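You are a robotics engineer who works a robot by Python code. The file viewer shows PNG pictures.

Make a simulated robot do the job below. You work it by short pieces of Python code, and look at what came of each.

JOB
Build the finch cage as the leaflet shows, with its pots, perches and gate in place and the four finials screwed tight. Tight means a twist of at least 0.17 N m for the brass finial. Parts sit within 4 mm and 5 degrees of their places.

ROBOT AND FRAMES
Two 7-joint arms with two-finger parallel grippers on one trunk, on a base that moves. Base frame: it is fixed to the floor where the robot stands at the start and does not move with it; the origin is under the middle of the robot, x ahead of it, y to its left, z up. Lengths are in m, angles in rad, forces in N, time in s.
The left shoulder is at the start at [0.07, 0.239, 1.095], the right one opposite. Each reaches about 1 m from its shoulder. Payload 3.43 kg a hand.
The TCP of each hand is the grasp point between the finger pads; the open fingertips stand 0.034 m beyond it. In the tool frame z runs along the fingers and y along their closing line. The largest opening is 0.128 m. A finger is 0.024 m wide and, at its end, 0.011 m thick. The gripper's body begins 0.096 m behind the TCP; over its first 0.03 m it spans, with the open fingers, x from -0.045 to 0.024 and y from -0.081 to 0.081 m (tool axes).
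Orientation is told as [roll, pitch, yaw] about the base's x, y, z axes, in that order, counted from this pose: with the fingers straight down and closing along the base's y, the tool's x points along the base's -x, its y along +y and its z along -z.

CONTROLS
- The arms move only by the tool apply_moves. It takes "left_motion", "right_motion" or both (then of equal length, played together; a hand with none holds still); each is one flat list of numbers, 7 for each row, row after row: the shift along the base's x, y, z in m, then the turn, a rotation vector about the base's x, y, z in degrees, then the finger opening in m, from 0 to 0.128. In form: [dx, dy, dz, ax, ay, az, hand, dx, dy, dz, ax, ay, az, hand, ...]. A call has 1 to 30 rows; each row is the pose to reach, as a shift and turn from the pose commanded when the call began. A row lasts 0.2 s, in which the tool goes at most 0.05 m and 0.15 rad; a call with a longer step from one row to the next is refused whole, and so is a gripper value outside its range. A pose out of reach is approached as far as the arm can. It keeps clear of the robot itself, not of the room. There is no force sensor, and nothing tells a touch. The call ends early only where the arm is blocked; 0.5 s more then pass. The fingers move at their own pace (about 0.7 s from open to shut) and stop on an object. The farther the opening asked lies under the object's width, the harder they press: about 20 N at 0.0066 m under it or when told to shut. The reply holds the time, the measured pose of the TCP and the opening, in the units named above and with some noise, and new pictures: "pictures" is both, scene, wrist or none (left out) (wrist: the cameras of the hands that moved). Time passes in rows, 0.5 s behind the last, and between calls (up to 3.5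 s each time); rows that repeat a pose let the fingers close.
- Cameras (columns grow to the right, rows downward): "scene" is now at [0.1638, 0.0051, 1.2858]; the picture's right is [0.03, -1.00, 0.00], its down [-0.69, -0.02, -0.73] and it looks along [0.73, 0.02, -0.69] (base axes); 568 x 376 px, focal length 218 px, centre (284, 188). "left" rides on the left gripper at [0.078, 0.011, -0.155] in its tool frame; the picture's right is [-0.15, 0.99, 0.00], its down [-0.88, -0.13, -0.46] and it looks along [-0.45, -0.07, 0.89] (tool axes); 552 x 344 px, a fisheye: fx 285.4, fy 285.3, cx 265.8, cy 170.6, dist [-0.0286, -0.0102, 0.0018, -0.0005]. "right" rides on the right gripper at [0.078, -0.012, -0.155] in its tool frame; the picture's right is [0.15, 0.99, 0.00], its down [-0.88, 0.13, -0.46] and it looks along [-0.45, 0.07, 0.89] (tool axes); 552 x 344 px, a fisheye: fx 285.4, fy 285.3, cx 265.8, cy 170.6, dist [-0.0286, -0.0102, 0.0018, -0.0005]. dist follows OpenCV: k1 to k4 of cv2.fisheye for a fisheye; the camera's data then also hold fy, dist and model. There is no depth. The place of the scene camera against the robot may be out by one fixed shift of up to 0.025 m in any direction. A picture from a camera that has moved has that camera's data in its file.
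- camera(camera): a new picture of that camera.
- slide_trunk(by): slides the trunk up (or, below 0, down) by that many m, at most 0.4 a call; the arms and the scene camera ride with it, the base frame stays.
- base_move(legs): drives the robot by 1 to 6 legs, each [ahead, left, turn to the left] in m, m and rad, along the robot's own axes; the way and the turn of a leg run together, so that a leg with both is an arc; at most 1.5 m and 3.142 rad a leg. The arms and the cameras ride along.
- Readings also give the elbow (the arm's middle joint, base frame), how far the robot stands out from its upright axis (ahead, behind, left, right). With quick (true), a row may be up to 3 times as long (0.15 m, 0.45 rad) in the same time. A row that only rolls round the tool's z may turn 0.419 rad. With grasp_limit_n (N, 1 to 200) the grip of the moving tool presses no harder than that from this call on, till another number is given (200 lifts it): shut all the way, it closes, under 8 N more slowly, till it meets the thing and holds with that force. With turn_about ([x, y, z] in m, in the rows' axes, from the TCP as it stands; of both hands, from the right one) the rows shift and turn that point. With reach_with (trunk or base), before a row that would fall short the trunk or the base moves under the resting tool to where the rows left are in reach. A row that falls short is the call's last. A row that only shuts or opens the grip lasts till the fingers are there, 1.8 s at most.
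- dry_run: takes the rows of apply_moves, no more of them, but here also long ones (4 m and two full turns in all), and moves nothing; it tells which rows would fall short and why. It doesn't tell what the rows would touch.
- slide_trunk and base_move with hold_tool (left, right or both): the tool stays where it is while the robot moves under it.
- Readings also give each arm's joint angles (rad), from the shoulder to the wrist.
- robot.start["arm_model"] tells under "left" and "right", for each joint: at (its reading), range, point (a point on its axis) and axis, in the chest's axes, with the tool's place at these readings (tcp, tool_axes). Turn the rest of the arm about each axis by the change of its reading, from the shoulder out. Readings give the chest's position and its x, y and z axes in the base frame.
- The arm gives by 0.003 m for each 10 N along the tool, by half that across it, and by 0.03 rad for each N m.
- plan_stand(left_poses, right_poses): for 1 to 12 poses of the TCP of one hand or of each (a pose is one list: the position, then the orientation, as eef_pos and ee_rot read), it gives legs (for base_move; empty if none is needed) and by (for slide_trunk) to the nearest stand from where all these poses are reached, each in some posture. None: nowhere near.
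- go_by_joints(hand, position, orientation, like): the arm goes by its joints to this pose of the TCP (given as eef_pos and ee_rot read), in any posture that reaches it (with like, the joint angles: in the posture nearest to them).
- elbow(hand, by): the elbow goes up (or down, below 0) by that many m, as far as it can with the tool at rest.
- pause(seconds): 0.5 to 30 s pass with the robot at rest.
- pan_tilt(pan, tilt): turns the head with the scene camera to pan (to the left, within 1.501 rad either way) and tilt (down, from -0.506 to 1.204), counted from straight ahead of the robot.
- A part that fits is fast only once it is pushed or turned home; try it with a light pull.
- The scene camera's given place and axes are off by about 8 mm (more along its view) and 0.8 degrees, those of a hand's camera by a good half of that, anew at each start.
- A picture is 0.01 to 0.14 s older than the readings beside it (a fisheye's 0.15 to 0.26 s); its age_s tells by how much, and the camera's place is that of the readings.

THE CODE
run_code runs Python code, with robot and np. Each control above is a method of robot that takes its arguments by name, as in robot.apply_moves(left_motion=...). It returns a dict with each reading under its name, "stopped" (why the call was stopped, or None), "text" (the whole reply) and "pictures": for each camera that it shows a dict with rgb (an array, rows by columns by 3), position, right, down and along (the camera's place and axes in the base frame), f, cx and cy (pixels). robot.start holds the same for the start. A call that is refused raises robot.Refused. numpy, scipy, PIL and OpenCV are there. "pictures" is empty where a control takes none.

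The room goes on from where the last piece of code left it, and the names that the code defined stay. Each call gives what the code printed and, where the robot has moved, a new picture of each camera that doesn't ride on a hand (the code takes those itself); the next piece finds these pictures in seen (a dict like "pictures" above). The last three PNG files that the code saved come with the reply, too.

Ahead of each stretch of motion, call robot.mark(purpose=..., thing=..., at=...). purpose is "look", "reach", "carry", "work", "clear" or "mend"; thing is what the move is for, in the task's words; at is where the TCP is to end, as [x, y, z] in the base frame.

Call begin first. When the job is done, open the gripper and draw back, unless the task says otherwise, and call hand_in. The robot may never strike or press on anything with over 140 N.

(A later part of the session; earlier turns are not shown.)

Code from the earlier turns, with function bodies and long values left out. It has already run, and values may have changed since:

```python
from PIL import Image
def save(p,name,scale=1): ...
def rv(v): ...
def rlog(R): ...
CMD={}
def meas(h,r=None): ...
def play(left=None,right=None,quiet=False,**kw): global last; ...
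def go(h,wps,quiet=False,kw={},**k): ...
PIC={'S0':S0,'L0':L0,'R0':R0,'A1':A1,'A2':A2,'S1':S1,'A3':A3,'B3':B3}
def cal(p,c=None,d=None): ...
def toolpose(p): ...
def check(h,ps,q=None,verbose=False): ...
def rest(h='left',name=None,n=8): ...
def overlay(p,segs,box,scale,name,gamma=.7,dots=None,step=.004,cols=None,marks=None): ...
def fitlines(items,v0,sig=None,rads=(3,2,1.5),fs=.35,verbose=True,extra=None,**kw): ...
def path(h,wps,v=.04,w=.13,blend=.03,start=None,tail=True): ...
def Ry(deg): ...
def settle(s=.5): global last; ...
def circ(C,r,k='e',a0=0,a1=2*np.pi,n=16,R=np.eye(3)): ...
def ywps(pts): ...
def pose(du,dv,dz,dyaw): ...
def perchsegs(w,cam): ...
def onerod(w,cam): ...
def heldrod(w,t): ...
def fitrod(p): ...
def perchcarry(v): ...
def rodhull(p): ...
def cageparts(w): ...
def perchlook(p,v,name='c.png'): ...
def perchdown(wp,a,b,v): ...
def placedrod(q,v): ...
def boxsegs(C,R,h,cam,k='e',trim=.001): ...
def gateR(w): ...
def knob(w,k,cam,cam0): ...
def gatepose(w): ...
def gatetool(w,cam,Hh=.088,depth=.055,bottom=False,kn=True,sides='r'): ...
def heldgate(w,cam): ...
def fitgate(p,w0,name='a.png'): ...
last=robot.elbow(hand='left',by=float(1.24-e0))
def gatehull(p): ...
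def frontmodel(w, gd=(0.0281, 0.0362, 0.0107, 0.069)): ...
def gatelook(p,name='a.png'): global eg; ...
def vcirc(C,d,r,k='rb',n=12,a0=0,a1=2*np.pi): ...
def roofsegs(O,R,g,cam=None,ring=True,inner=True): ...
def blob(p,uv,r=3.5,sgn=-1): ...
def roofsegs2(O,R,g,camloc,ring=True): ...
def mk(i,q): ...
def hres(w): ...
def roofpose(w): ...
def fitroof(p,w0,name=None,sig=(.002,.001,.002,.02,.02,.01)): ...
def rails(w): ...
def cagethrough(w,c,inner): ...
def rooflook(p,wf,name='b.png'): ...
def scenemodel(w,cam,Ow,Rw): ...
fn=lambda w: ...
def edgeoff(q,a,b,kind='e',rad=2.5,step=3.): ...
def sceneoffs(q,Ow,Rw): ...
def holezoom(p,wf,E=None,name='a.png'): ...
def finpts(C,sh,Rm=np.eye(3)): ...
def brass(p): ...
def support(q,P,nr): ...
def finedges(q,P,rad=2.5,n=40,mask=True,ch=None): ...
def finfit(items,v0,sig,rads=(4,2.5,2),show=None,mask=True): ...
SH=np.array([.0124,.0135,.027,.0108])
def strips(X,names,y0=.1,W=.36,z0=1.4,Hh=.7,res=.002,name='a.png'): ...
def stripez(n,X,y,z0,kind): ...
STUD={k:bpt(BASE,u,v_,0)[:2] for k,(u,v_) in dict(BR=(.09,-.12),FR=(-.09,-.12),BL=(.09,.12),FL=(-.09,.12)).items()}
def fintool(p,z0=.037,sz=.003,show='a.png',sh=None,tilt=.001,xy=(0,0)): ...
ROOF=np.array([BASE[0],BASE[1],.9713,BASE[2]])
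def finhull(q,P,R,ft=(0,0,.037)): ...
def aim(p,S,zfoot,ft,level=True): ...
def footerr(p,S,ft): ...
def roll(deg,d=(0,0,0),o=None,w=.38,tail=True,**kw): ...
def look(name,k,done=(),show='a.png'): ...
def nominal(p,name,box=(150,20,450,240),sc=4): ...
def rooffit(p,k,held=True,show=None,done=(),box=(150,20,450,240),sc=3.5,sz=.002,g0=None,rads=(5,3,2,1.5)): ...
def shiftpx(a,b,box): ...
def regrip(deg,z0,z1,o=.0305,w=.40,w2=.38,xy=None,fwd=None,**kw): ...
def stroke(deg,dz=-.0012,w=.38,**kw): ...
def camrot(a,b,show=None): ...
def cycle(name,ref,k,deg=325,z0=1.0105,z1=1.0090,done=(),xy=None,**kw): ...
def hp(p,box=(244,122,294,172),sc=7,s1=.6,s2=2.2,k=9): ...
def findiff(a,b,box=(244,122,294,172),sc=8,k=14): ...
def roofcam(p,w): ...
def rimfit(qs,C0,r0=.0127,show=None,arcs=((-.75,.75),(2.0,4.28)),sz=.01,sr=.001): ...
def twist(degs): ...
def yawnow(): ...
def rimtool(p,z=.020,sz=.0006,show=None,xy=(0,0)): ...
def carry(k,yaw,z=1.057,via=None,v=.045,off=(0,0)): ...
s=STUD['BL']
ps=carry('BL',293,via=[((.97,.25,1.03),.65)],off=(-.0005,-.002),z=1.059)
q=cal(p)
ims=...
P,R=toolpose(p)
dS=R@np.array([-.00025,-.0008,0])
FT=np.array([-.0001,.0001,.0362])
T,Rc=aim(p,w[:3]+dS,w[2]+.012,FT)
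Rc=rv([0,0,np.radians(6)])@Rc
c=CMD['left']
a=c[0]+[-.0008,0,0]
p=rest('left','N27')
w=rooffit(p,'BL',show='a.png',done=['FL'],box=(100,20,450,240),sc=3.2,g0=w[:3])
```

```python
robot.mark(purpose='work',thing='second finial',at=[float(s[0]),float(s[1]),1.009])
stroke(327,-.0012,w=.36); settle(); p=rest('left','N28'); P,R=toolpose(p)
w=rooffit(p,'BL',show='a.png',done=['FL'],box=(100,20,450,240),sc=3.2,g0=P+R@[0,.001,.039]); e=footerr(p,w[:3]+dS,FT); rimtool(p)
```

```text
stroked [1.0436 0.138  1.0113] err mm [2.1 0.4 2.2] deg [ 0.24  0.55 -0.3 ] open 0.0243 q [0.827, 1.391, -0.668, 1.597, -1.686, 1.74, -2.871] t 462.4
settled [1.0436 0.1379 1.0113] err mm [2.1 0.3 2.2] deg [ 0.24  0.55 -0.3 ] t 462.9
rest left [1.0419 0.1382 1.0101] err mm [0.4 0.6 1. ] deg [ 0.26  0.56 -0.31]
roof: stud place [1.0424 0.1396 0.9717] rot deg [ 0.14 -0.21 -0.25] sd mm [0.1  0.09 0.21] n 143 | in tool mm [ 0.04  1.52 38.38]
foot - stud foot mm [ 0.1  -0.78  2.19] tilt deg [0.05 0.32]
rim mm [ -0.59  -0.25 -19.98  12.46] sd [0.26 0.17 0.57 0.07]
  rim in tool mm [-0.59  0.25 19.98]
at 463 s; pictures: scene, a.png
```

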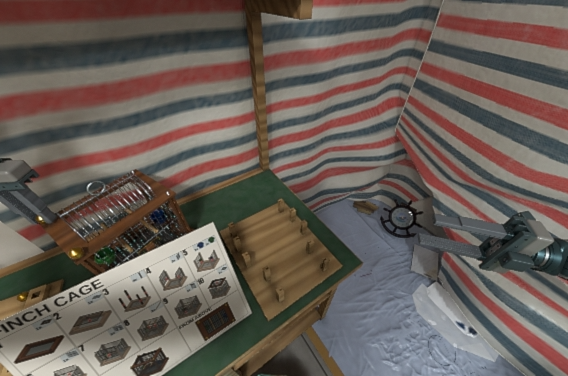

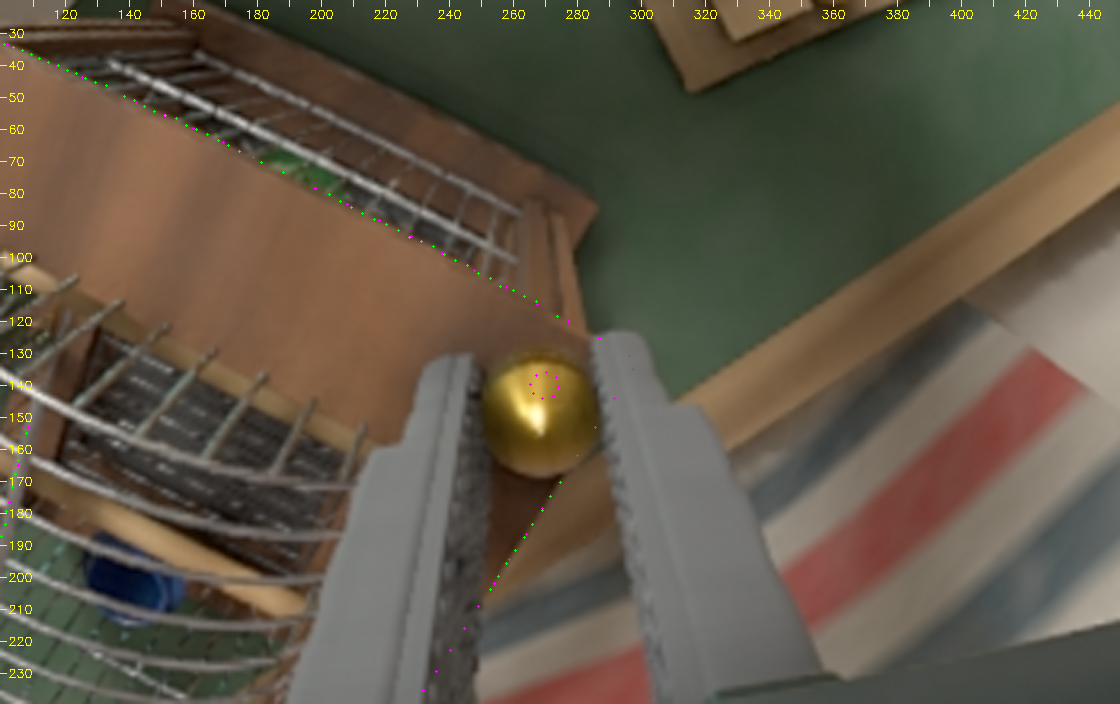

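```python
def lag(): P,R=meas('left'); return np.degrees(rlog(R@CMD['left'][1].T))[2]
base_lag=lag(); xy=CMD['left'][0][:2]+[0,.0005]
for i in range(3):
    regrip(330,1.0102,1.009,fwd=0,xy=xy); o0=last['left_opening']
    if last['stopped']: break
    stroke(330,-.0012)
    if last['stopped'] or lag()>base_lag+.22 or abs(last['left_opening']-o0)>.0005: print('resistance?'); break
p=rest('left','N29'); camrot(PIC['N28'],p); P,R=toolpose(p)
w=rooffit(p,'BL',show='a.png',done=['FL'],box=(100,20,450,240),sc=3.2,g0=P+R@[0,.001,.039]); rimtool(p)
```

```text
regripped [1.0421 0.1385 1.0101] err mm [ 0.6  0.4 -0.1] deg [ 0.1   0.51 -0.21] open 0.025 q7 2.882 t 467.9
  stroked [1.0426 0.1383 1.0092] err mm [1.1 0.2 0.2] deg [-0.15  0.56  0.1 ] open 0.0249 q [0.812, 1.396, -0.661, 1.597, -1.679, 1.73, -2.869] t 471.8
resistance?
rest left [1.041  0.1394 1.0105] err mm [-0.4  1.2  1.5] deg [-0.09  0.55  0.18]
hand turned deg [-0.387 -0.09   1.427] cam moved mm [-2.2  1.  -1.7] n 62 med 0.18
roof: stud place [1.0427 0.1398 0.9731] rot deg [ 0.04 -0.08 -1.14] sd mm [0.1  0.09 0.22] n 144 | in tool mm [-1.38  1.39 37.37]
rim mm [ -2.44  -0.21 -19.93  12.48] sd [0.27 0.19 0.57 0.07]
  rim in tool mm [-2.44  0.21 19.93]
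at 472 s; pictures: scene, a.png
```

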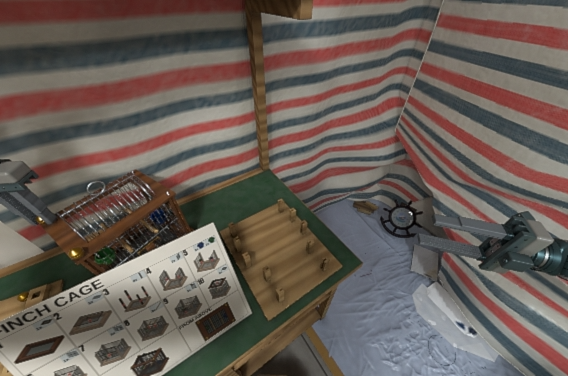

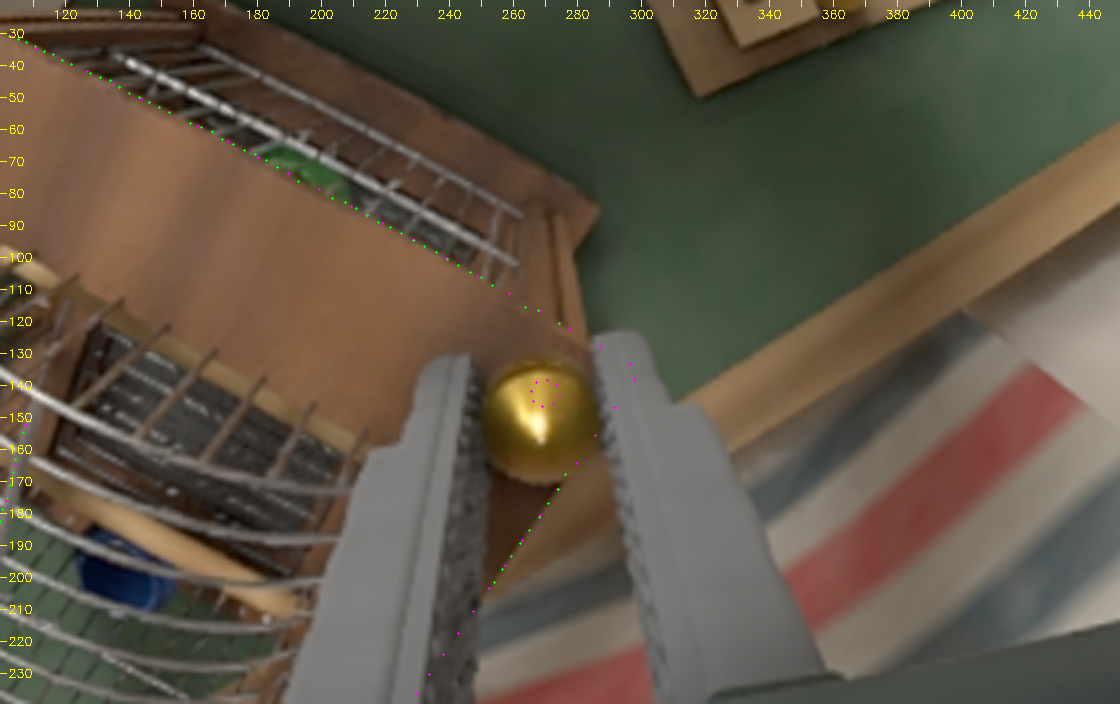

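```python
settle(); p=rest('left','N30'); camrot(PIC['N28'],p); P,R=toolpose(p)
def roofq(n,k,kf,done,held=True,g0=None):
    """picture n with its camera in the roof's frame, origin at stud kf"""
    p_=PIC[n]; P,R=toolpose(p_); w=rooffit(p_,k,done=done,held=held,g0=g0 if g0 is not None else np.r_[(P+R@[0,.0005,.038])[:2],ROOF[2]+.0005]); p_['roof']=w
    q=roofcam(p_,w); q['position']=q['position']-np.r_[STUD[kf]-STUD[k],0]; return q
qs=[roofq('N20','FL','FL',())]+[roofq(n,'BL','FL',['FL'],g0=np.r_[1.043,.1395,.9715]) for n in ('N25','N26','N27')]
w1=rimfit(qs,np.array([0,-.001,.017]),show='a.png')
v,sd=finfit([(q_,lambda w:finpts(w[:3],w[3:])) for q_ in qs],np.r_[0,-.001,.002,SH],[.002,.002,.004,.0005,.002,.002,.001],show='b.png'); print(np.round(v*1e3,2))
```

```text
settled [1.0426 0.1384 1.0092] err mm [1.1 0.3 0.2] deg [-0.15  0.56  0.21] t 472.3
rest left [1.041  0.1394 1.0105] err mm [-0.4  1.3  1.5] deg [-0.1   0.57  0.21]
hand turned deg [-0.314  0.088  0.419] cam moved mm [-1.   1.8 -1.2] n 62 med 0.18
roof: stud place [0.8767 0.069  0.9722] rot deg [ 0.03 -0.06 -0.49] sd mm [0.2  0.23 0.71] n 71 | in tool mm [-1.88 -0.68 38.1 ]
roof: stud place [1.0441 0.139  0.9716] rot deg [ 0.03 -0.1  -0.34] sd mm [0.17 0.22 0.52] n 75 | in tool mm [ 0.03  2.04 87.91]
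roof: stud place [1.0437 0.1396 0.9709] rot deg [ 0.09 -0.05 -0.3 ] sd mm [0.13 0.12 0.31] n 94 | in tool mm [ 0.55 -0.04 47.09]
roof: stud place [1.0427 0.1389 0.9717] rot deg [-0.    0.03 -0.33] sd mm [0.13 0.11 0.32] n 95 | in tool mm [ 0.22  1.4  40.  ]
rim mm [-0.33 -1.3  17.26 12.5 ] sd [0.11 0.16 0.2  0.07]
n [31, 37, 33, 34] med [0.24, 0.2, 0.25, 0.19]
[-0.7  -1.09  2.15 12.2  12.49 26.52 10.01]
at 472 s; pictures: scene, a.png, b.png
```

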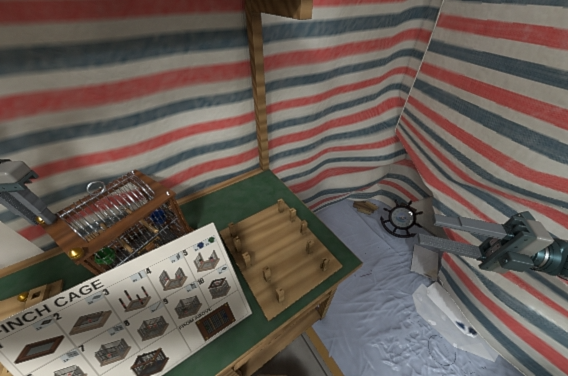

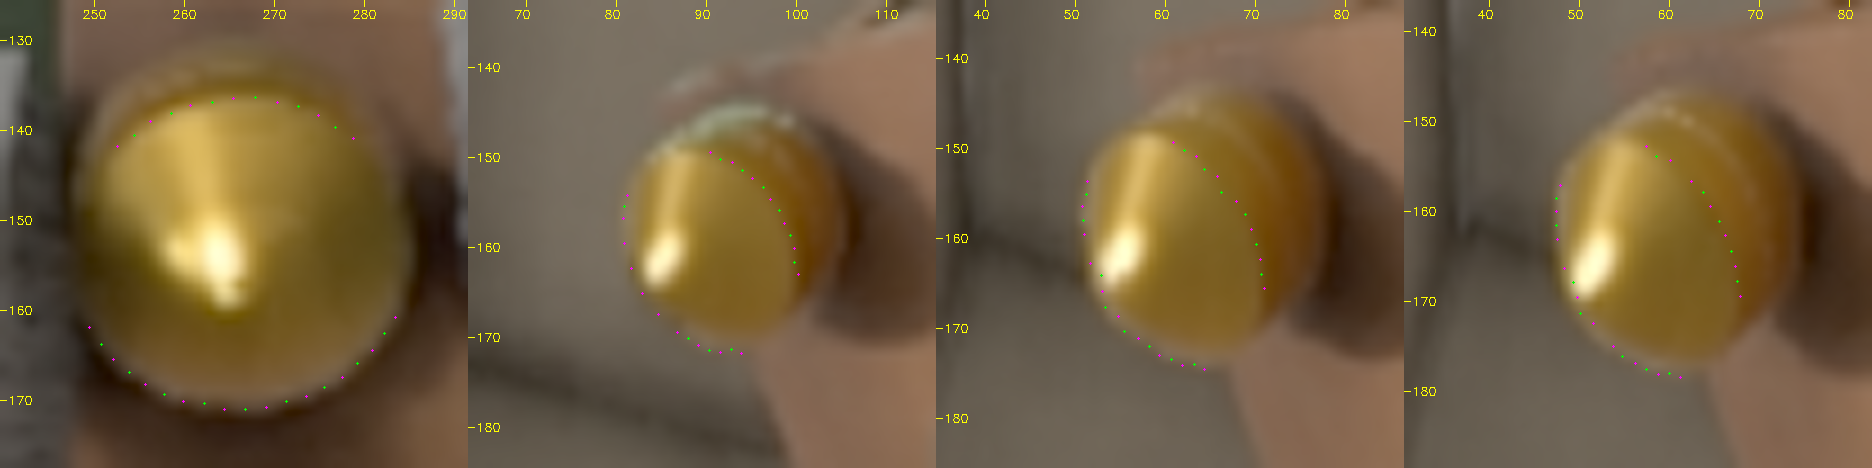

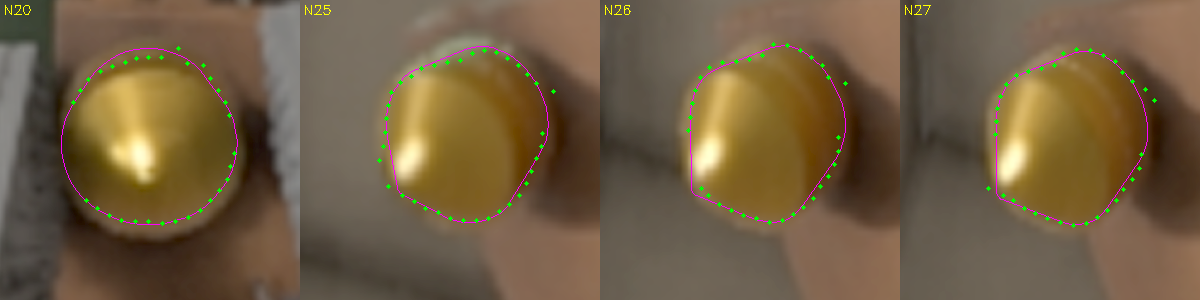

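```python
c=CMD['left']; play(left=[[c[0],c[1],.0305]],quiet=True); pA=rest('left','N31')
play(left=roll(-172,d=(0,0,0),w=.4,tail=False),quiet=True); settle(); pB=rest('left','N32')
qs=[roofq(n,'BL','BL',['FL']) for n in ('N31','N32')]
w2=rimfit(qs,np.array([0,0,.0175]),show='a.png'); rooffit(pB,'BL',done=['FL'],show='b.png',g0=pB['roof'][:3],box=(60,0,500,240),sc=2.6); print(last['left_joint angles'],yawnow())
```

```text
rest left [1.0414 0.1396 1.0105] err mm [-0.1  1.4  1.5] deg [-0.07  0.62  0.21]
settled [1.0414 0.1392 1.008 ] err mm [-0.1  1.1 -1. ] deg [ 0.05 -0.07  0.21] t 475.7
rest left [1.0421 0.1388 1.007 ] err mm [ 0.6  0.7 -2. ] deg [-0.02 -0.04  0.2 ]
roof: stud place [1.0429 0.1399 0.9732] rot deg [ 0.08 -0.19 -0.14] sd mm [0.1  0.09 0.22] n 148 | in tool mm [-1.29  1.24 37.28]
roof: stud place [1.0426 0.1384 0.971 ] rot deg [ 0.06 -0.17 -0.2 ] sd mm [0.15 0.16 0.16] n 139 | in tool mm [ 0.36  0.04 36.03]
rim mm [-0.16 -0.42 19.63 12.41] sd [0.11 0.12 0.18 0.07]
roof: stud place [1.0426 0.1384 0.9709] rot deg [ 0.05 -0.17 -0.2 ] sd mm [0.15 0.16 0.16] n 139 | in tool mm [ 0.36  0.04 36.04]
[0.794, 1.4, -0.648, 1.607, -1.688, 1.719, 0.14] 144.0000710628052
at 476 s; pictures: scene, a.png, b.png
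```

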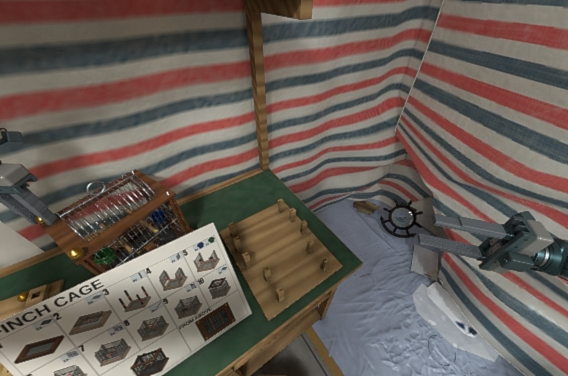

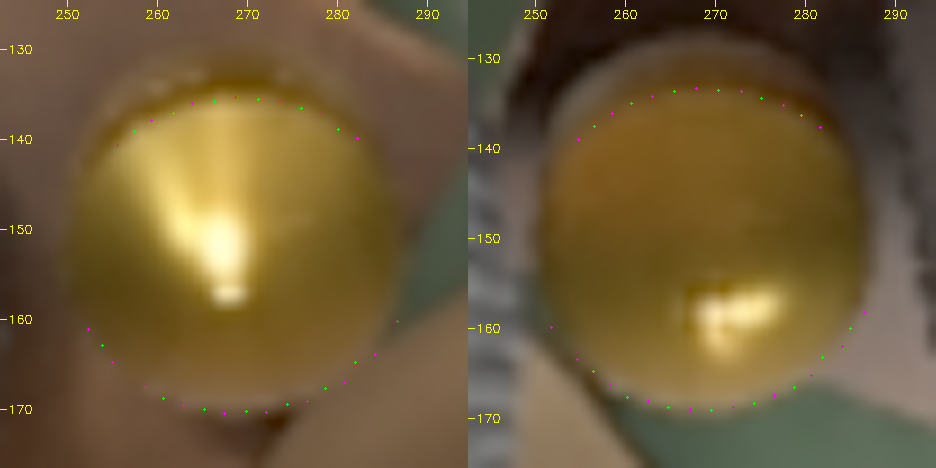

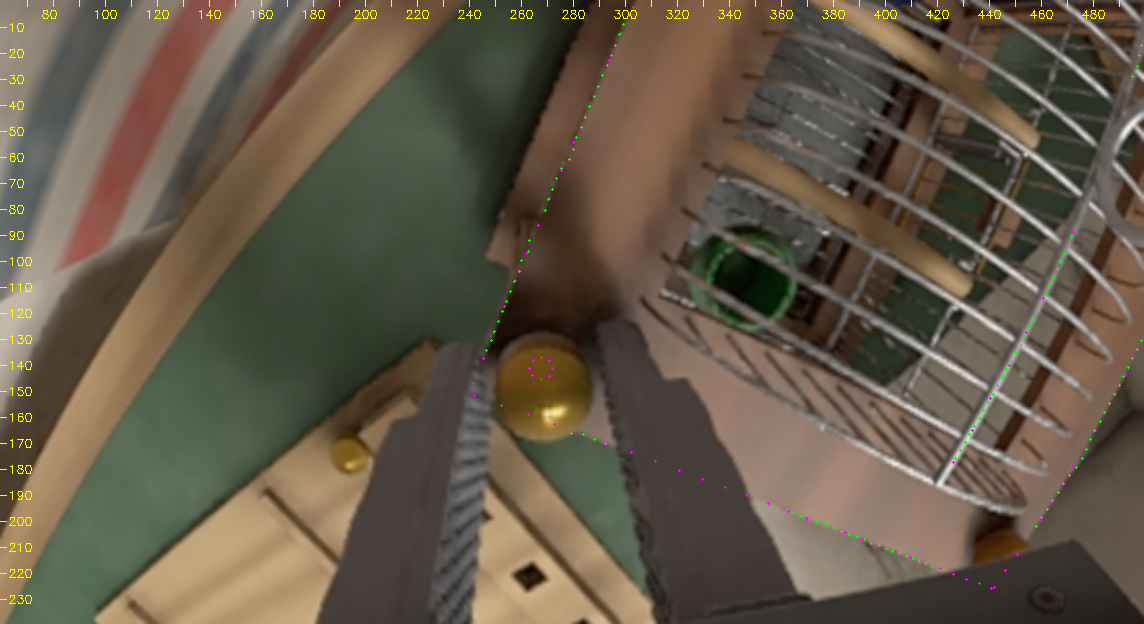

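```python
regrip(158,1.0112,1.010,fwd=0); o0=last['left_opening']; stroke(330,-.0011)
if not last['stopped'] and abs(last['left_opening']-o0)<.0005:
    regrip(330,1.0110,1.010,fwd=0); o0=last['left_opening']; stroke(315,-.0011); stroke(15,0)
settle(); p=rest('left','N33'); camrot(PIC['N28'],p); P,R=toolpose(p)
w=rooffit(p,'BL',show='a.png',done=['FL'],box=(100,20,450,240),sc=3.2,g0=P+R@[0,.001,.039]); rimtool(p)
```

```text
regripped [1.0413 0.1396 1.0106] err mm [-0.2  1.5 -0.6] deg [0.4  0.36 0.07] open 0.0254 q7 2.89 t 478.8
  stroked [1.0423 0.1395 1.0105] err mm [0.8 1.4 0.4] deg [-0.1   0.4  -0.02] open 0.0254 q [0.819, 1.396, -0.667, 1.599, -1.681, 1.73, -2.869] t 482.7
regripped [1.0425 0.1396 1.0115] err mm [1.  1.5 0.5] deg [0.14 0.34 0.25] open 0.0248 q7 2.89 t 487.7
  stroked [1.0421 0.1376 1.0108] err mm [ 0.6 -0.5  0.9] deg [-0.16  0.44 -0.01] open 0.0248 q [0.82, 1.396, -0.665, 1.597, -1.681, 1.733, -2.609] t 491.6
  stroked [1.0422 0.1378 1.0107] err mm [ 0.7 -0.3  0.8] deg [ 0.01  0.6  -0.13] open 0.0248 q [0.826, 1.395, -0.668, 1.592, -1.681, 1.737, -2.875] t 492.5
settled [1.0422 0.1378 1.0107] err mm [ 0.7 -0.3  0.8] deg [-0.09  0.66 -0.13] t 493.0
rest left [1.0423 0.1388 1.01  ] err mm [0.8 0.7 0.1] deg [-0.06  0.59 -0.13]
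hand turned deg [-0.301  0.19   0.151] cam moved mm [ 0.8  2.2 -0.7] n 62 med 0.11
roof: stud place [1.0432 0.1395 0.9717] rot deg [ 0.07 -0.19 -0.17] sd mm [0.1  0.09 0.23] n 148 | in tool mm [-0.63  1.26 38.3 ]
rim mm [ -0.22  -0.35 -20.09  12.41] sd [0.26 0.15 0.57 0.07]
  rim in tool mm [-0.22  0.35 20.09]
at 493 s; pictures: scene, a.png
```

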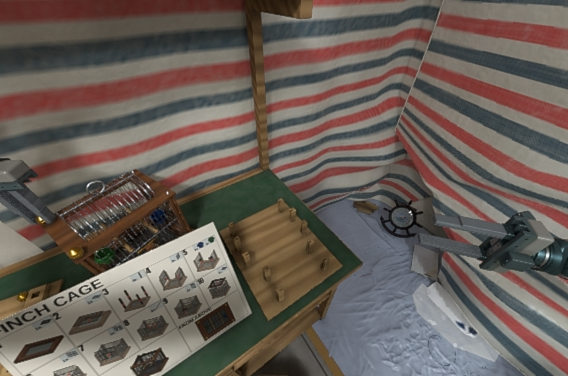

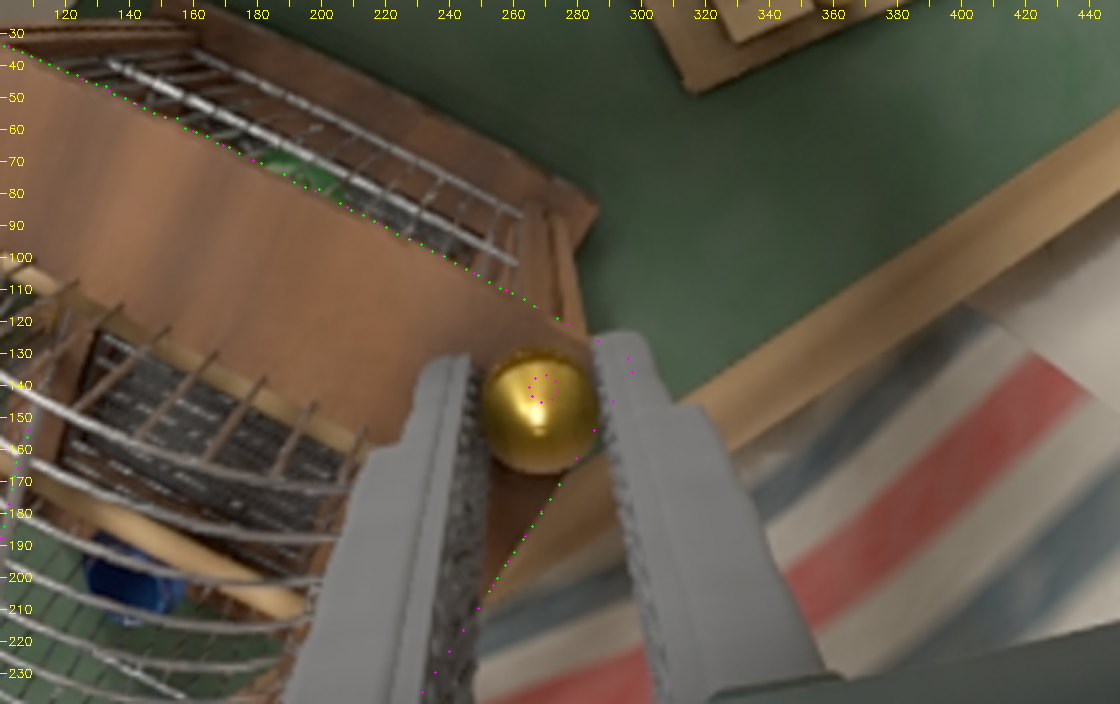

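```python
regrip(330,1.0106,1.010,fwd=0,grasp_limit_n=19); o0=last['left_opening']; tot=0
while tot<300:
    play(left=roll(45,d=(0,0,-.00013),w=.33),quiet=True); tot+=45
    print(tot,'lag',round(lag(),2),'open',last['left_opening'],'z',last['left_eef_pos'][2],'t',last['time'])
    if last['stopped'] or abs(last['left_opening']-o0)>.00035 or lag()>.33: break
```

```text
regripped [1.0421 0.1387 1.0113] err mm [0.6 0.6 0.7] deg [0.41 0.23 0.07] open 0.0243 q7 2.89 t 497.4
45 lag 0.38 open 0.0243 z 1.0111 t 498.6
at 499 s; pictures: scene
```

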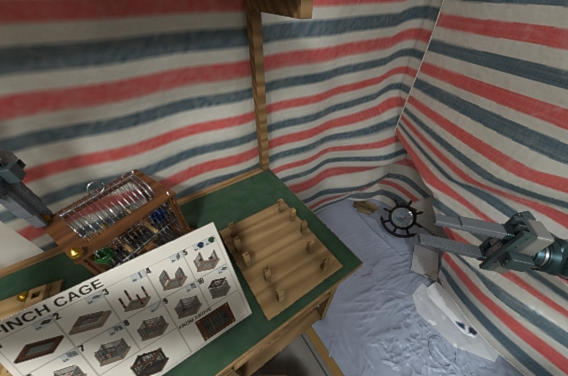

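```python
while tot<290:
    play(left=roll(45,d=(0,0,-.00013),w=.33),quiet=True); tot+=45
    print(tot,'lag',round(lag(),2),'open',last['left_opening'],'z',last['left_eef_pos'][2],'t',last['time'])
    if last['stopped'] or abs(last['left_opening']-o0)>.00035 or lag()>.5: break
p=rest('left','N34'); P,R=toolpose(p); w=rooffit(p,'BL',show='a.png',done=['FL'],box=(60,0,500,240),sc=2.6,g0=P+R@[0,.001,.039])
```

```text
90 lag -0.11 open 0.0243 z 1.011 t 500.0
135 lag -0.16 open 0.0241 z 1.0108 t 501.2
180 lag 0.38 open 0.0253 z 1.0117 t 502.4
rest left [1.0431 0.1392 1.0107] err mm [1.6 1.  0.6] deg [-0.05 -0.26  0.34]
roof: stud place [1.0435 0.1397 0.9729] rot deg [ 0.11 -0.23 -1.04] sd mm [0.17 0.18 0.18] n 132 | in tool mm [-0.46 -0.45 37.78]
at 502 s; pictures: scene, a.png
```

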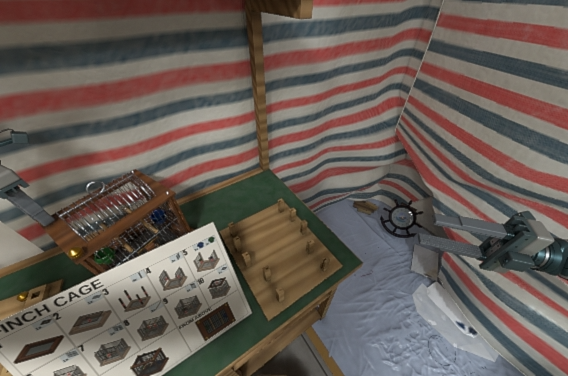

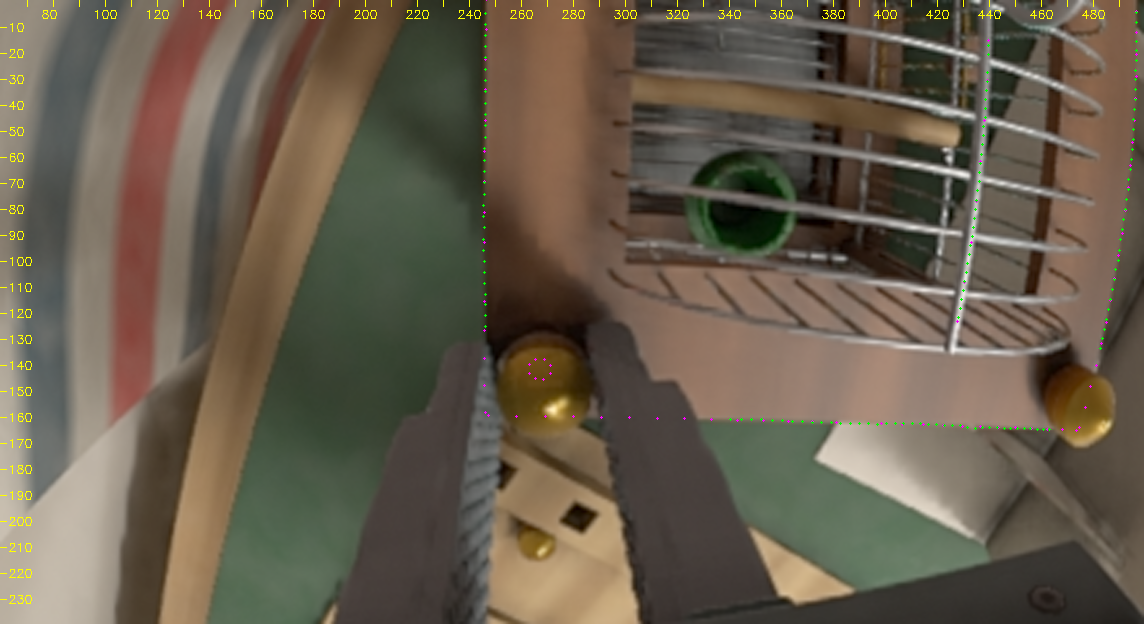

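```python
twist([17,10,8]); settle(); p=rest('left','N35'); P,R=toolpose(p); w=rooffit(p,'BL',show='a.png',done=['FL'],box=(60,0,500,240),sc=2.6,g0=P+R@[0,.001,.039]); print(yawnow())
```

```text
+17: lag 0.14 deg ~ 0.08 N m, open 0.0246 err mm [1.2 0.7 1.6] q7 -0.543 t 503.5
  +10: lag 0.40 deg ~ 0.23 N m, open 0.0239 err mm [1.  0.7 0.3] q7 -0.71 t 504.4
  +8: lag 0.49 deg ~ 0.29 N m, open 0.0248 err mm [1.  1.2 0. ] q7 -0.848 t 505.3
settled [1.0425 0.1393 1.0101] err mm [1.  1.2 0. ] deg [ 0.06 -0.33  0.43] t 505.8
rest left [1.0423 0.1409 1.01  ] err mm [ 0.8  2.7 -0.1] deg [ 0.02 -0.37  0.33]
roof: stud place [1.0431 0.1402 0.9722] rot deg [-0.06 -0.12 -0.23] sd mm [0.11 0.14 0.24] n 96 | in tool mm [ 0.49 -0.39 37.83]
86.99957704107106
at 506 s; pictures: scene, a.png
```

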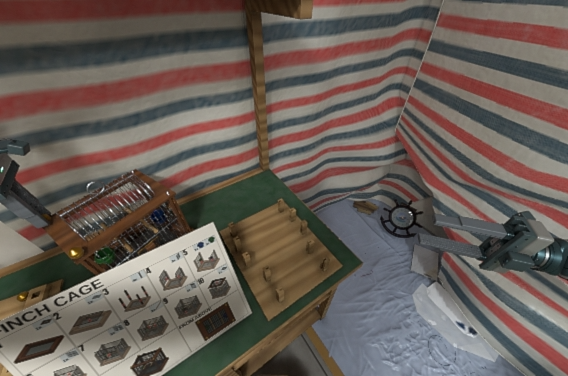

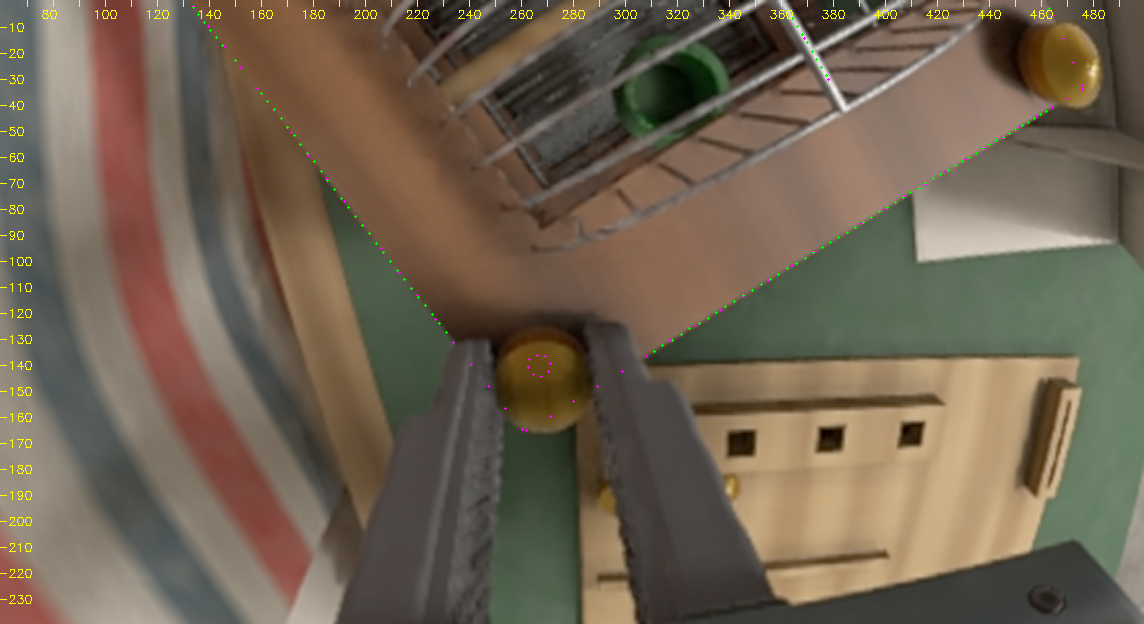

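```python
f=np.array([1.0265,.3152]); c=CMD['left']; a=c[0]
robot.mark(purpose='clear',thing='second finial',at=[float(a[0]),float(a[1]),1.045])
play(left=[[a,c[1],.0305]],quiet=True)
up=[[a+[0,0,.012],c[1],.0305],[a+[0,0,.03],c[1],.0305]]
nb=np.array([.134,.991]); g=f+nb*.0015-[.0005,.0012]
ps=up+path('left',[(a+[0,.012,.042],c[1],.032),((1.033,.26,1.02),Ry(84),.038),((g[0],g[1]-.003,.90),Ry(82.3),.038),((g[0],g[1],.815),Ry(82.3),.038)],v=.042,blend=.03,start=up[-1])
o=check('left',ps); print(np.round([np.r_[p_[0],x[0]] for p_,x in zip(ps,o)],2))
```

```text
check left: rows 13 shelf gap elbow 0.147 fore 0.089 leaflet gap 0.155 elbow z 1.194..1.268 miss 0.0000 joint margin [1.65 0.9  1.53 0.91 1.17 0.18 1.65] end q [ 0.5   1.55 -1.03  1.33 -1.45  1.05 -1.35] elbow [0.736 0.387 1.218]
[[ 1.04  0.14  1.02  0.83  1.38 -0.63  1.6  -1.69  1.78 -0.85]
 [ 1.04  0.14  1.04  0.87  1.38 -0.62  1.6  -1.69  1.83 -0.85]
 [ 1.04  0.16  1.05  0.86  1.41 -0.61  1.59 -1.67  1.82 -0.89]
 [ 1.04  0.2   1.04  0.79  1.5  -0.63  1.57 -1.62  1.73 -0.98]
 [ 1.03  0.24  1.03  0.72  1.59 -0.68  1.54 -1.55  1.62 -1.09]
 [ 1.03  0.27  1.    0.67  1.65 -0.75  1.51 -1.5   1.5  -1.17]
 [ 1.03  0.28  0.97  0.63  1.67 -0.83  1.49 -1.47  1.38 -1.22]
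 [ 1.03  0.3   0.93  0.59  1.67 -0.91  1.45 -1.45  1.27 -1.28]
 [ 1.03  0.31  0.89  0.55  1.64 -0.97  1.41 -1.44  1.17 -1.32]
 [ 1.03  0.31  0.85  0.52  1.6  -1.01  1.37 -1.44  1.1  -1.33]
 [ 1.03  0.32  0.82  0.5   1.57 -1.02  1.34 -1.44  1.07 -1.34]
 [ 1.03  0.32  0.82  0.5   1.55 -1.03  1.33 -1.45  1.05 -1.35]
 [ 1.03  0.32  0.82  0.5   1.55 -1.03  1.33 -1.45  1.05 -1.35]]
at 507 s; pictures: scene
```

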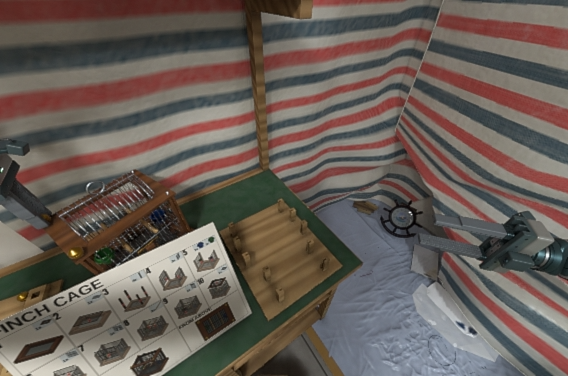

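```python
ps=up+path('left',[(a+[0,.012,.042],c[1],.032),((1.033,.26,1.02),Ry(84),.038),((g[0],g[1]-.003,.90),Ry(82.3),.038),((g[0],g[1],.819),Ry(82.3),.038)],v=.042,blend=.03,start=up[-1])
robot.mark(purpose='reach',thing='third finial',at=[float(f[0]),float(f[1]),.785])
play(left=ps); settle(); p=rest('left','N36'); q=cal(p); save(p,'b.png',2)
w=rimfit([q],np.r_[f,.7645],r0=.0124,sz=.0005,sr=.0002,show='a.png')
nb3=np.r_[nb,0]; tb3=np.array([.991,-.134,0]); E0=np.array([1.034,.298,.767])
def blockedge(q,x0,x1):
    fn=lambda w:[(E0+nb3*w[0]+tb3*x0,E0+nb3*(w[0]+w[1])+tb3*x1,'e')]
    v,sd,d=fitlines([(q,fn)],[0,0],[.003,.001],verbose=True,step=3); return v
eb=blockedge(q,-.004,-.14); P,R=toolpose(p)
print('edge',eb,'finial from edge',(w[:3]-E0)@nb3-eb[0],'finger axis from edge',(P+R@[0,0,.05]-E0)@nb3-eb[0])
overlay(q,[(E0+nb3*eb[0],E0+nb3*(eb[0]+eb[1])+tb3*-.14,'e')],(200,80,400,180),6,'c.png',gamma=.6)
```

```text
left pos [1.0268 0.3163 0.8201] rpy [0.    0.003 1.44 ] open 0.0379 | err mm [0.6 0.8 1.1] deg [-0.2  0.   0.2]
   q [0.461, 1.555, -0.993, 1.321, -1.44, 1.051, -1.353] elbow [0.7366, 0.3868, 1.2159]
right pos [ 0.4315 -0.6171  1.0501] rpy [-1.569 -0.003  2.267] open 0.0593 | err mm [1.5 2.9 0.1] deg [ 0.1  0.2 -0.1]
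   q [0.377, 1.541, -0.92, 1.979, 0.138, 0.927, -0.614] elbow [-0.0376, -0.6997, 1.2129]
t 509.6 chest [0.2687, -0.0975, 1.241] base [0.2664, -0.0969, -0.623] stopped None
settled [1.0269 0.3162 0.8201] err mm [0.7 0.7 1.1] deg [-0.19 -0.09  0.32] t 510.1
rest left [1.0284 0.3168 0.8196] err mm [2.2 1.3 0.6] deg [-0.05  0.    0.23]
rim mm [1027.23  316.78  764.48   12.35] sd [0.2  0.21 0.5  0.09]
n [55] med [0.1]
edge [ 0.0006 -0.0001] finial from edge 0.01712497277095022 finger axis from edge 0.017260395225912054
at 510 s; pictures: scene, b.png, a.png, c.png
```

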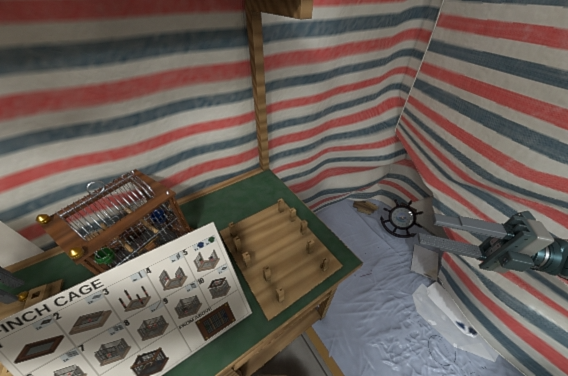

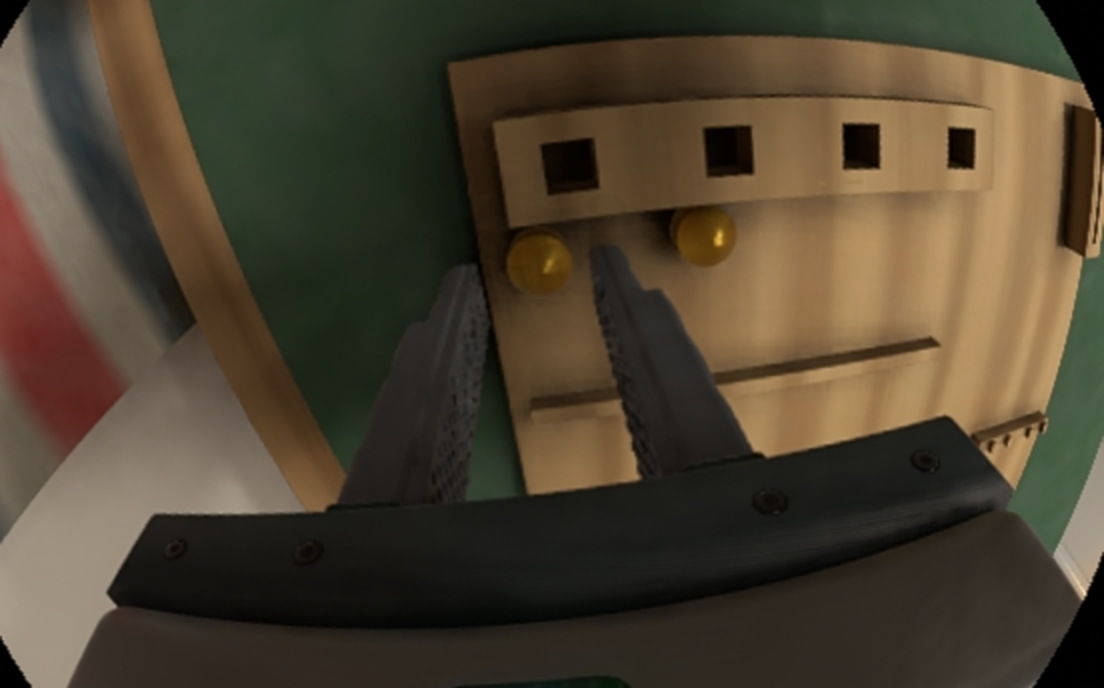

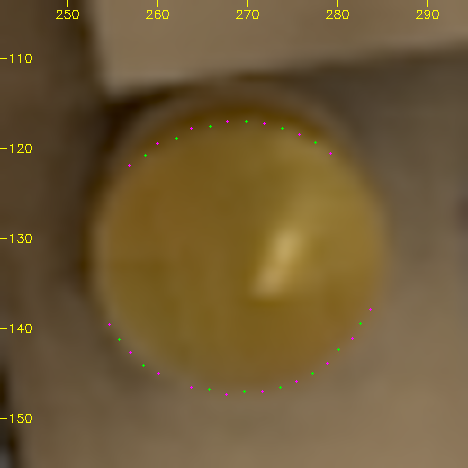

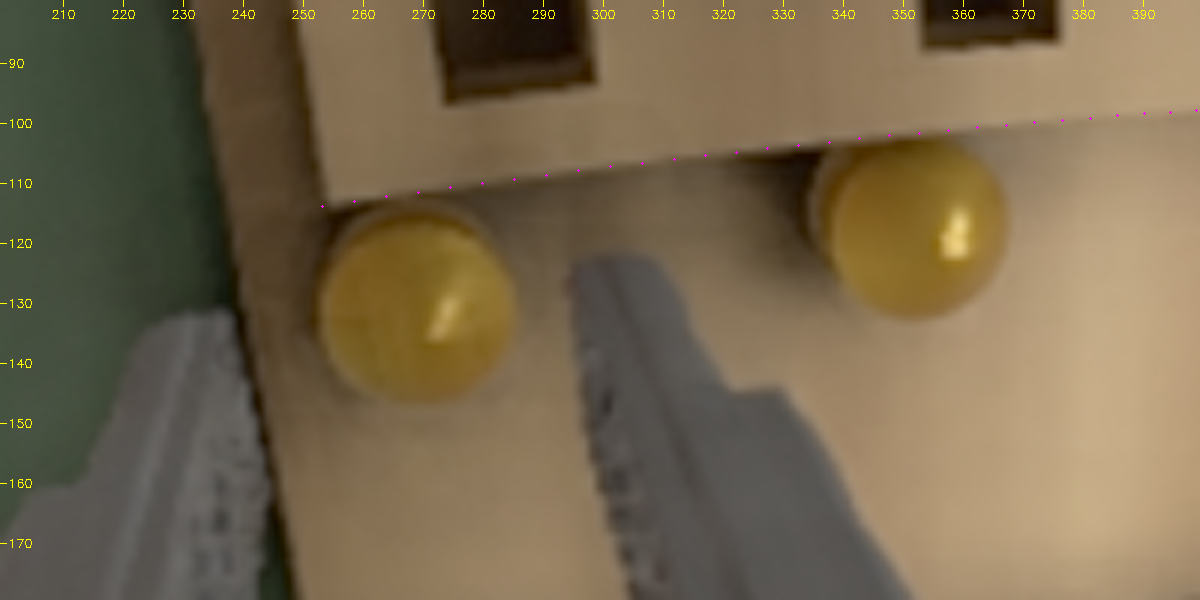

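```python
c=CMD['left']; go('left',[(c[0]+[-.0008,0,-.0345],None,None)],v=.016,quiet=True); settle(); p=rest('left','N37'); r=rimtool(p,z=toolpose(p)[0][2]-.7645,show='a.png')
```

```text
settled [1.0262 0.3167 0.7855] err mm [0.8 1.2 1. ] deg [-0.19 -0.09  0.32] t 511.9
rest left [1.0259 0.3158 0.7855] err mm [0.5 0.4 1. ] deg [-0.15 -0.02  0.27]
rim mm [  0.21  -0.13 -21.01  12.45] sd [0.26 0.18 0.57 0.07]
  rim in tool mm [ 0.21  0.13 21.01]
at 512 s; pictures: scene, a.png
```

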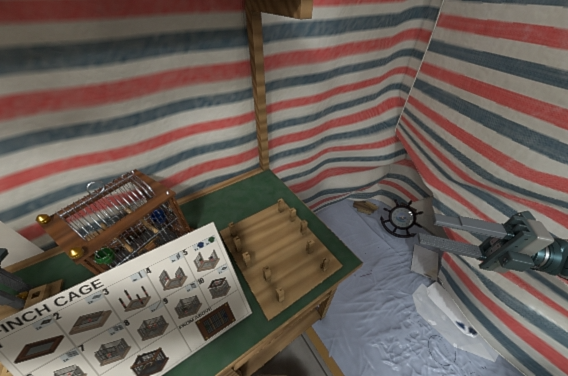

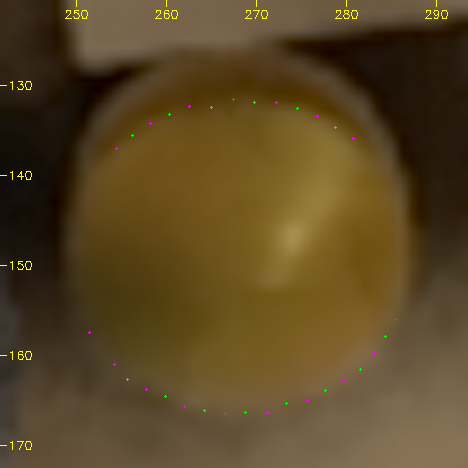

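```python
c=CMD['left']; play(left=[[c[0],c[1],0]],grasp_limit_n=14,quiet=True); p=rest('left','N38'); print(last['left_opening'],last['left_eef_pos']); r=rimtool(p,z=.021)
strips(1.225,['S2','SA3','Z3','N25','N26','N27','N28','N31','N33','N32','N34','N35','N4','N10','R9','X3'],y0=.12,W=.36,z0=1.3,Hh=.45,res=.002)
```

```text
rest left [1.0267 0.3163 0.7843] err mm [ 1.3  0.8 -0.2] deg [-0.11 -0.11 -0.  ]
0.025 [1.0266, 0.3168, 0.7854]
rim mm [  0.11   0.06 -21.13  12.4 ] sd [0.26 0.17 0.57 0.07]
  rim in tool mm [ 0.11 -0.06 21.13]
at 513 s; pictures: scene, a.png
```

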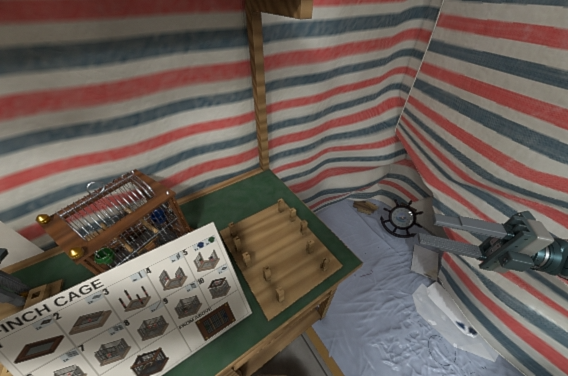

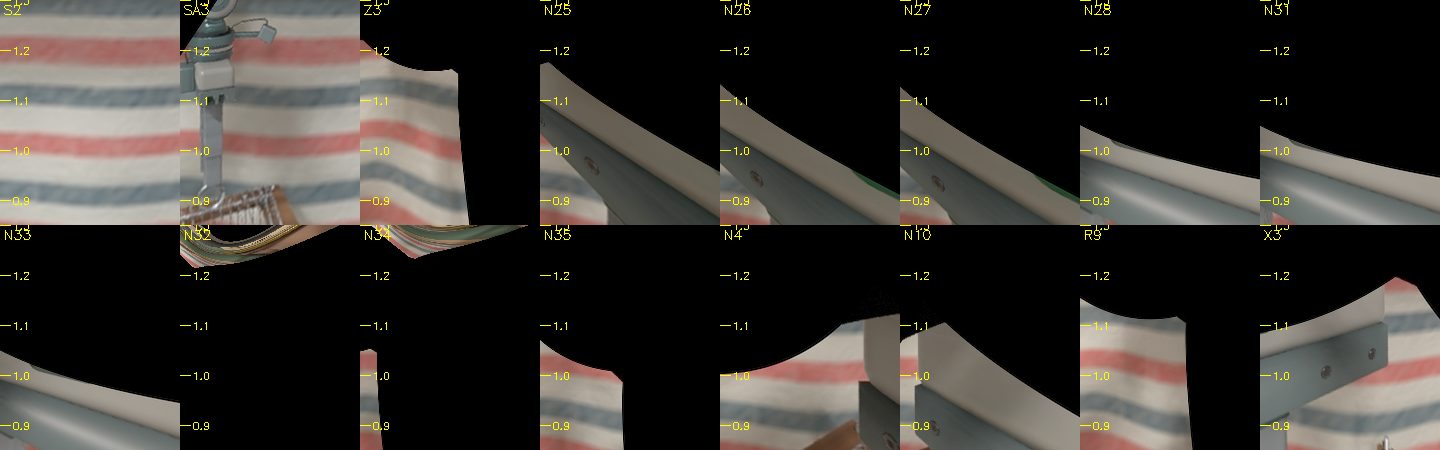

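```python
s=STUD['BR']; c=CMD['left']; a=c[0]; y0=yawnow(); print(y0)
pts=[(a,y0),(a+[0,.001,.05],y0),((1.035,.29,.95),y0-8),((1.06,.21,1.055),y0-22),((1.105,.04,1.06),36),((s[0]-.002,s[1]-.001,1.058),24)]
ps=path('left',ywps(pts),v=.042,w=.14,blend=.03); o=check('left',ps)
BOX=np.array([[x,y,z] for x,y in ((-.024,-.081),(-.024,.081),(.024,-.081),(.024,.081),(-.047,-.03),(-.047,.03)) for z in (-.096,-.16)])
print(np.round([np.r_[p_[0],(BOX@p_[1].T+p_[0])[:,0].max(),x[0]] for p_,x in zip(ps,o)],3))
o2=check('left',path('left',[((s[0],s[1],1.01),Ry(0),None),((s[0],s[1],1.01),Ry(-35),None)],start=ps[-1]),q=o[-1][0])
```

```text
82.3
check left: rows 18 shelf gap elbow 0.148 fore 0.076 leaflet gap 0.107 elbow z 1.170..1.261 miss 0.0000 joint margin [1.6  0.92 1.57 1.04 0.83 0.01 1.03] end q [ 1.3   0.8  -0.81  1.09 -2.03  1.97 -1.97] elbow [0.883 0.112 1.181]
[[ 1.025  0.316  0.806  1.109  0.447  1.542 -0.996  1.315 -1.446  1.036 -1.352]
 [ 1.027  0.313  0.845  1.11   0.476  1.593 -0.968  1.367 -1.441  1.096 -1.345]
 [ 1.029  0.305  0.884  1.114  0.512  1.626 -0.925  1.409 -1.448  1.175 -1.366]
 [ 1.033  0.296  0.922  1.117  0.55   1.647 -0.871  1.439 -1.459  1.265 -1.388]
 [ 1.037  0.282  0.958  1.122  0.592  1.643 -0.802  1.459 -1.486  1.373 -1.408]
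 [ 1.044  0.26   0.989  1.129  0.645  1.603 -0.718  1.47  -1.538  1.503 -1.435]
 [ 1.052  0.237  1.02   1.135  0.718  1.539 -0.639  1.471 -1.602  1.649 -1.466]
 [ 1.059  0.211  1.046  1.142  0.813  1.456 -0.587  1.462 -1.676  1.791 -1.502]
 [ 1.069  0.177  1.056  1.149  0.9    1.362 -0.579  1.452 -1.745  1.883 -1.552]
 [ 1.079  0.139  1.057  1.156  0.973  1.27  -0.596  1.434 -1.805  1.937 -1.607]
 [ 1.089  0.1    1.058  1.163  1.041  1.184 -0.623  1.405 -1.855  1.973 -1.668]
 [ 1.099  0.062  1.059  1.169  1.103  1.1   -0.656  1.365 -1.899  1.996 -1.737]
 [ 1.109  0.024  1.06   1.175  1.168  1.025 -0.71   1.312 -1.928  1.996 -1.798]
 [ 1.119 -0.014  1.059  1.181  1.218  0.944 -0.745  1.247 -1.965  1.994 -1.852]
 [ 1.129 -0.052  1.058  1.187  1.266  0.862 -0.78   1.167 -2.001  1.983 -1.915]
 [ 1.134 -0.073  1.058  1.19   1.292  0.816 -0.8    1.115 -2.02   1.973 -1.953]
 [ 1.136 -0.081  1.058  1.191  1.302  0.799 -0.807  1.095 -2.027  1.969 -1.968]
 [ 1.137 -0.082  1.058  1.192  1.303  0.798 -0.808  1.093 -2.028  1.968 -1.97 ]]
check left: rows 11 shelf gap elbow 0.168 fore 0.085 leaflet gap 0.108 elbow z 1.164..1.177 miss 0.0000 joint margin [1.67 1.2  1.65 1.06 0.84 0.05 0.02] end q [ 1.27  0.83 -0.92  1.1  -1.96  1.85 -2.98] elbow [0.879 0.124 1.17 ]
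at 513 s; pictures: none, as the robot has not moved
```

```python
robot.mark(purpose='carry',thing='third finial',at=[float(s[0]),float(s[1]),1.012])
play(left=ps); settle(); p=rest('left','N39'); save(p,'c.png',2); rimtool(p,z=.021)
w=rooffit(p,'BR',show='a.png',done=['FL','BL'],box=(100,20,450,240),sc=3.2); q=cal(p)
ims=[overlay(q,circ(w[:3],.003,n=12)+circ(w[:3]+[0,0,.008],.003,n=12),(250,108,282,134),24,None,step=.001),overlay(q,[],(250,108,282,134),24,None)]
Image.fromarray(np.hstack(ims)).save('b.png')
```

```text
left pos [ 1.1368 -0.0819  1.0589] rpy [-0.006  0.005  0.421] open 0.025 | err mm [ 0.3 -0.2  0.9] deg [-0.4  0.1  0.1]
   q [1.401, 0.864, -1.047, 1.107, -1.848, 1.861, -1.927] elbow [0.8818, 0.1325, 1.2069]
right pos [ 0.4299 -0.6177  1.0478] rpy [-1.571 -0.003  2.267] open 0.0593 | err mm [-0.1  2.3 -2.2] deg [ 0.1  0.1 -0.1]
   q [0.375, 1.545, -0.92, 1.981, 0.141, 0.927, -0.621] elbow [-0.0391, -0.6966, 1.2157]
t 517.8 chest [0.2685, -0.0986, 1.2415] base [0.2664, -0.0969, -0.623] stopped None
settled [ 1.1367 -0.0817  1.0589] err mm [0.2 0.  0.9] deg [-0.37  0.27  0.01] t 518.3
rest left [ 1.1367 -0.0811  1.0588] err mm [0.1 0.7 0.8] deg [-0.47  0.25 -0.02]
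rim mm [  0.25  -0.34 -21.2   12.37] sd [0.26 0.18 0.57 0.07]
  rim in tool mm [ 0.25  0.34 21.2 ]
roof: stud place [ 1.1394 -0.0813  0.9731] rot deg [-0.04  0.43 -0.  ] sd mm [0.11 0.1  0.46] n 145 | in tool mm [-3.06 -0.83 85.72]
at 518 s; pictures: scene, c.png, a.png, b.png
```

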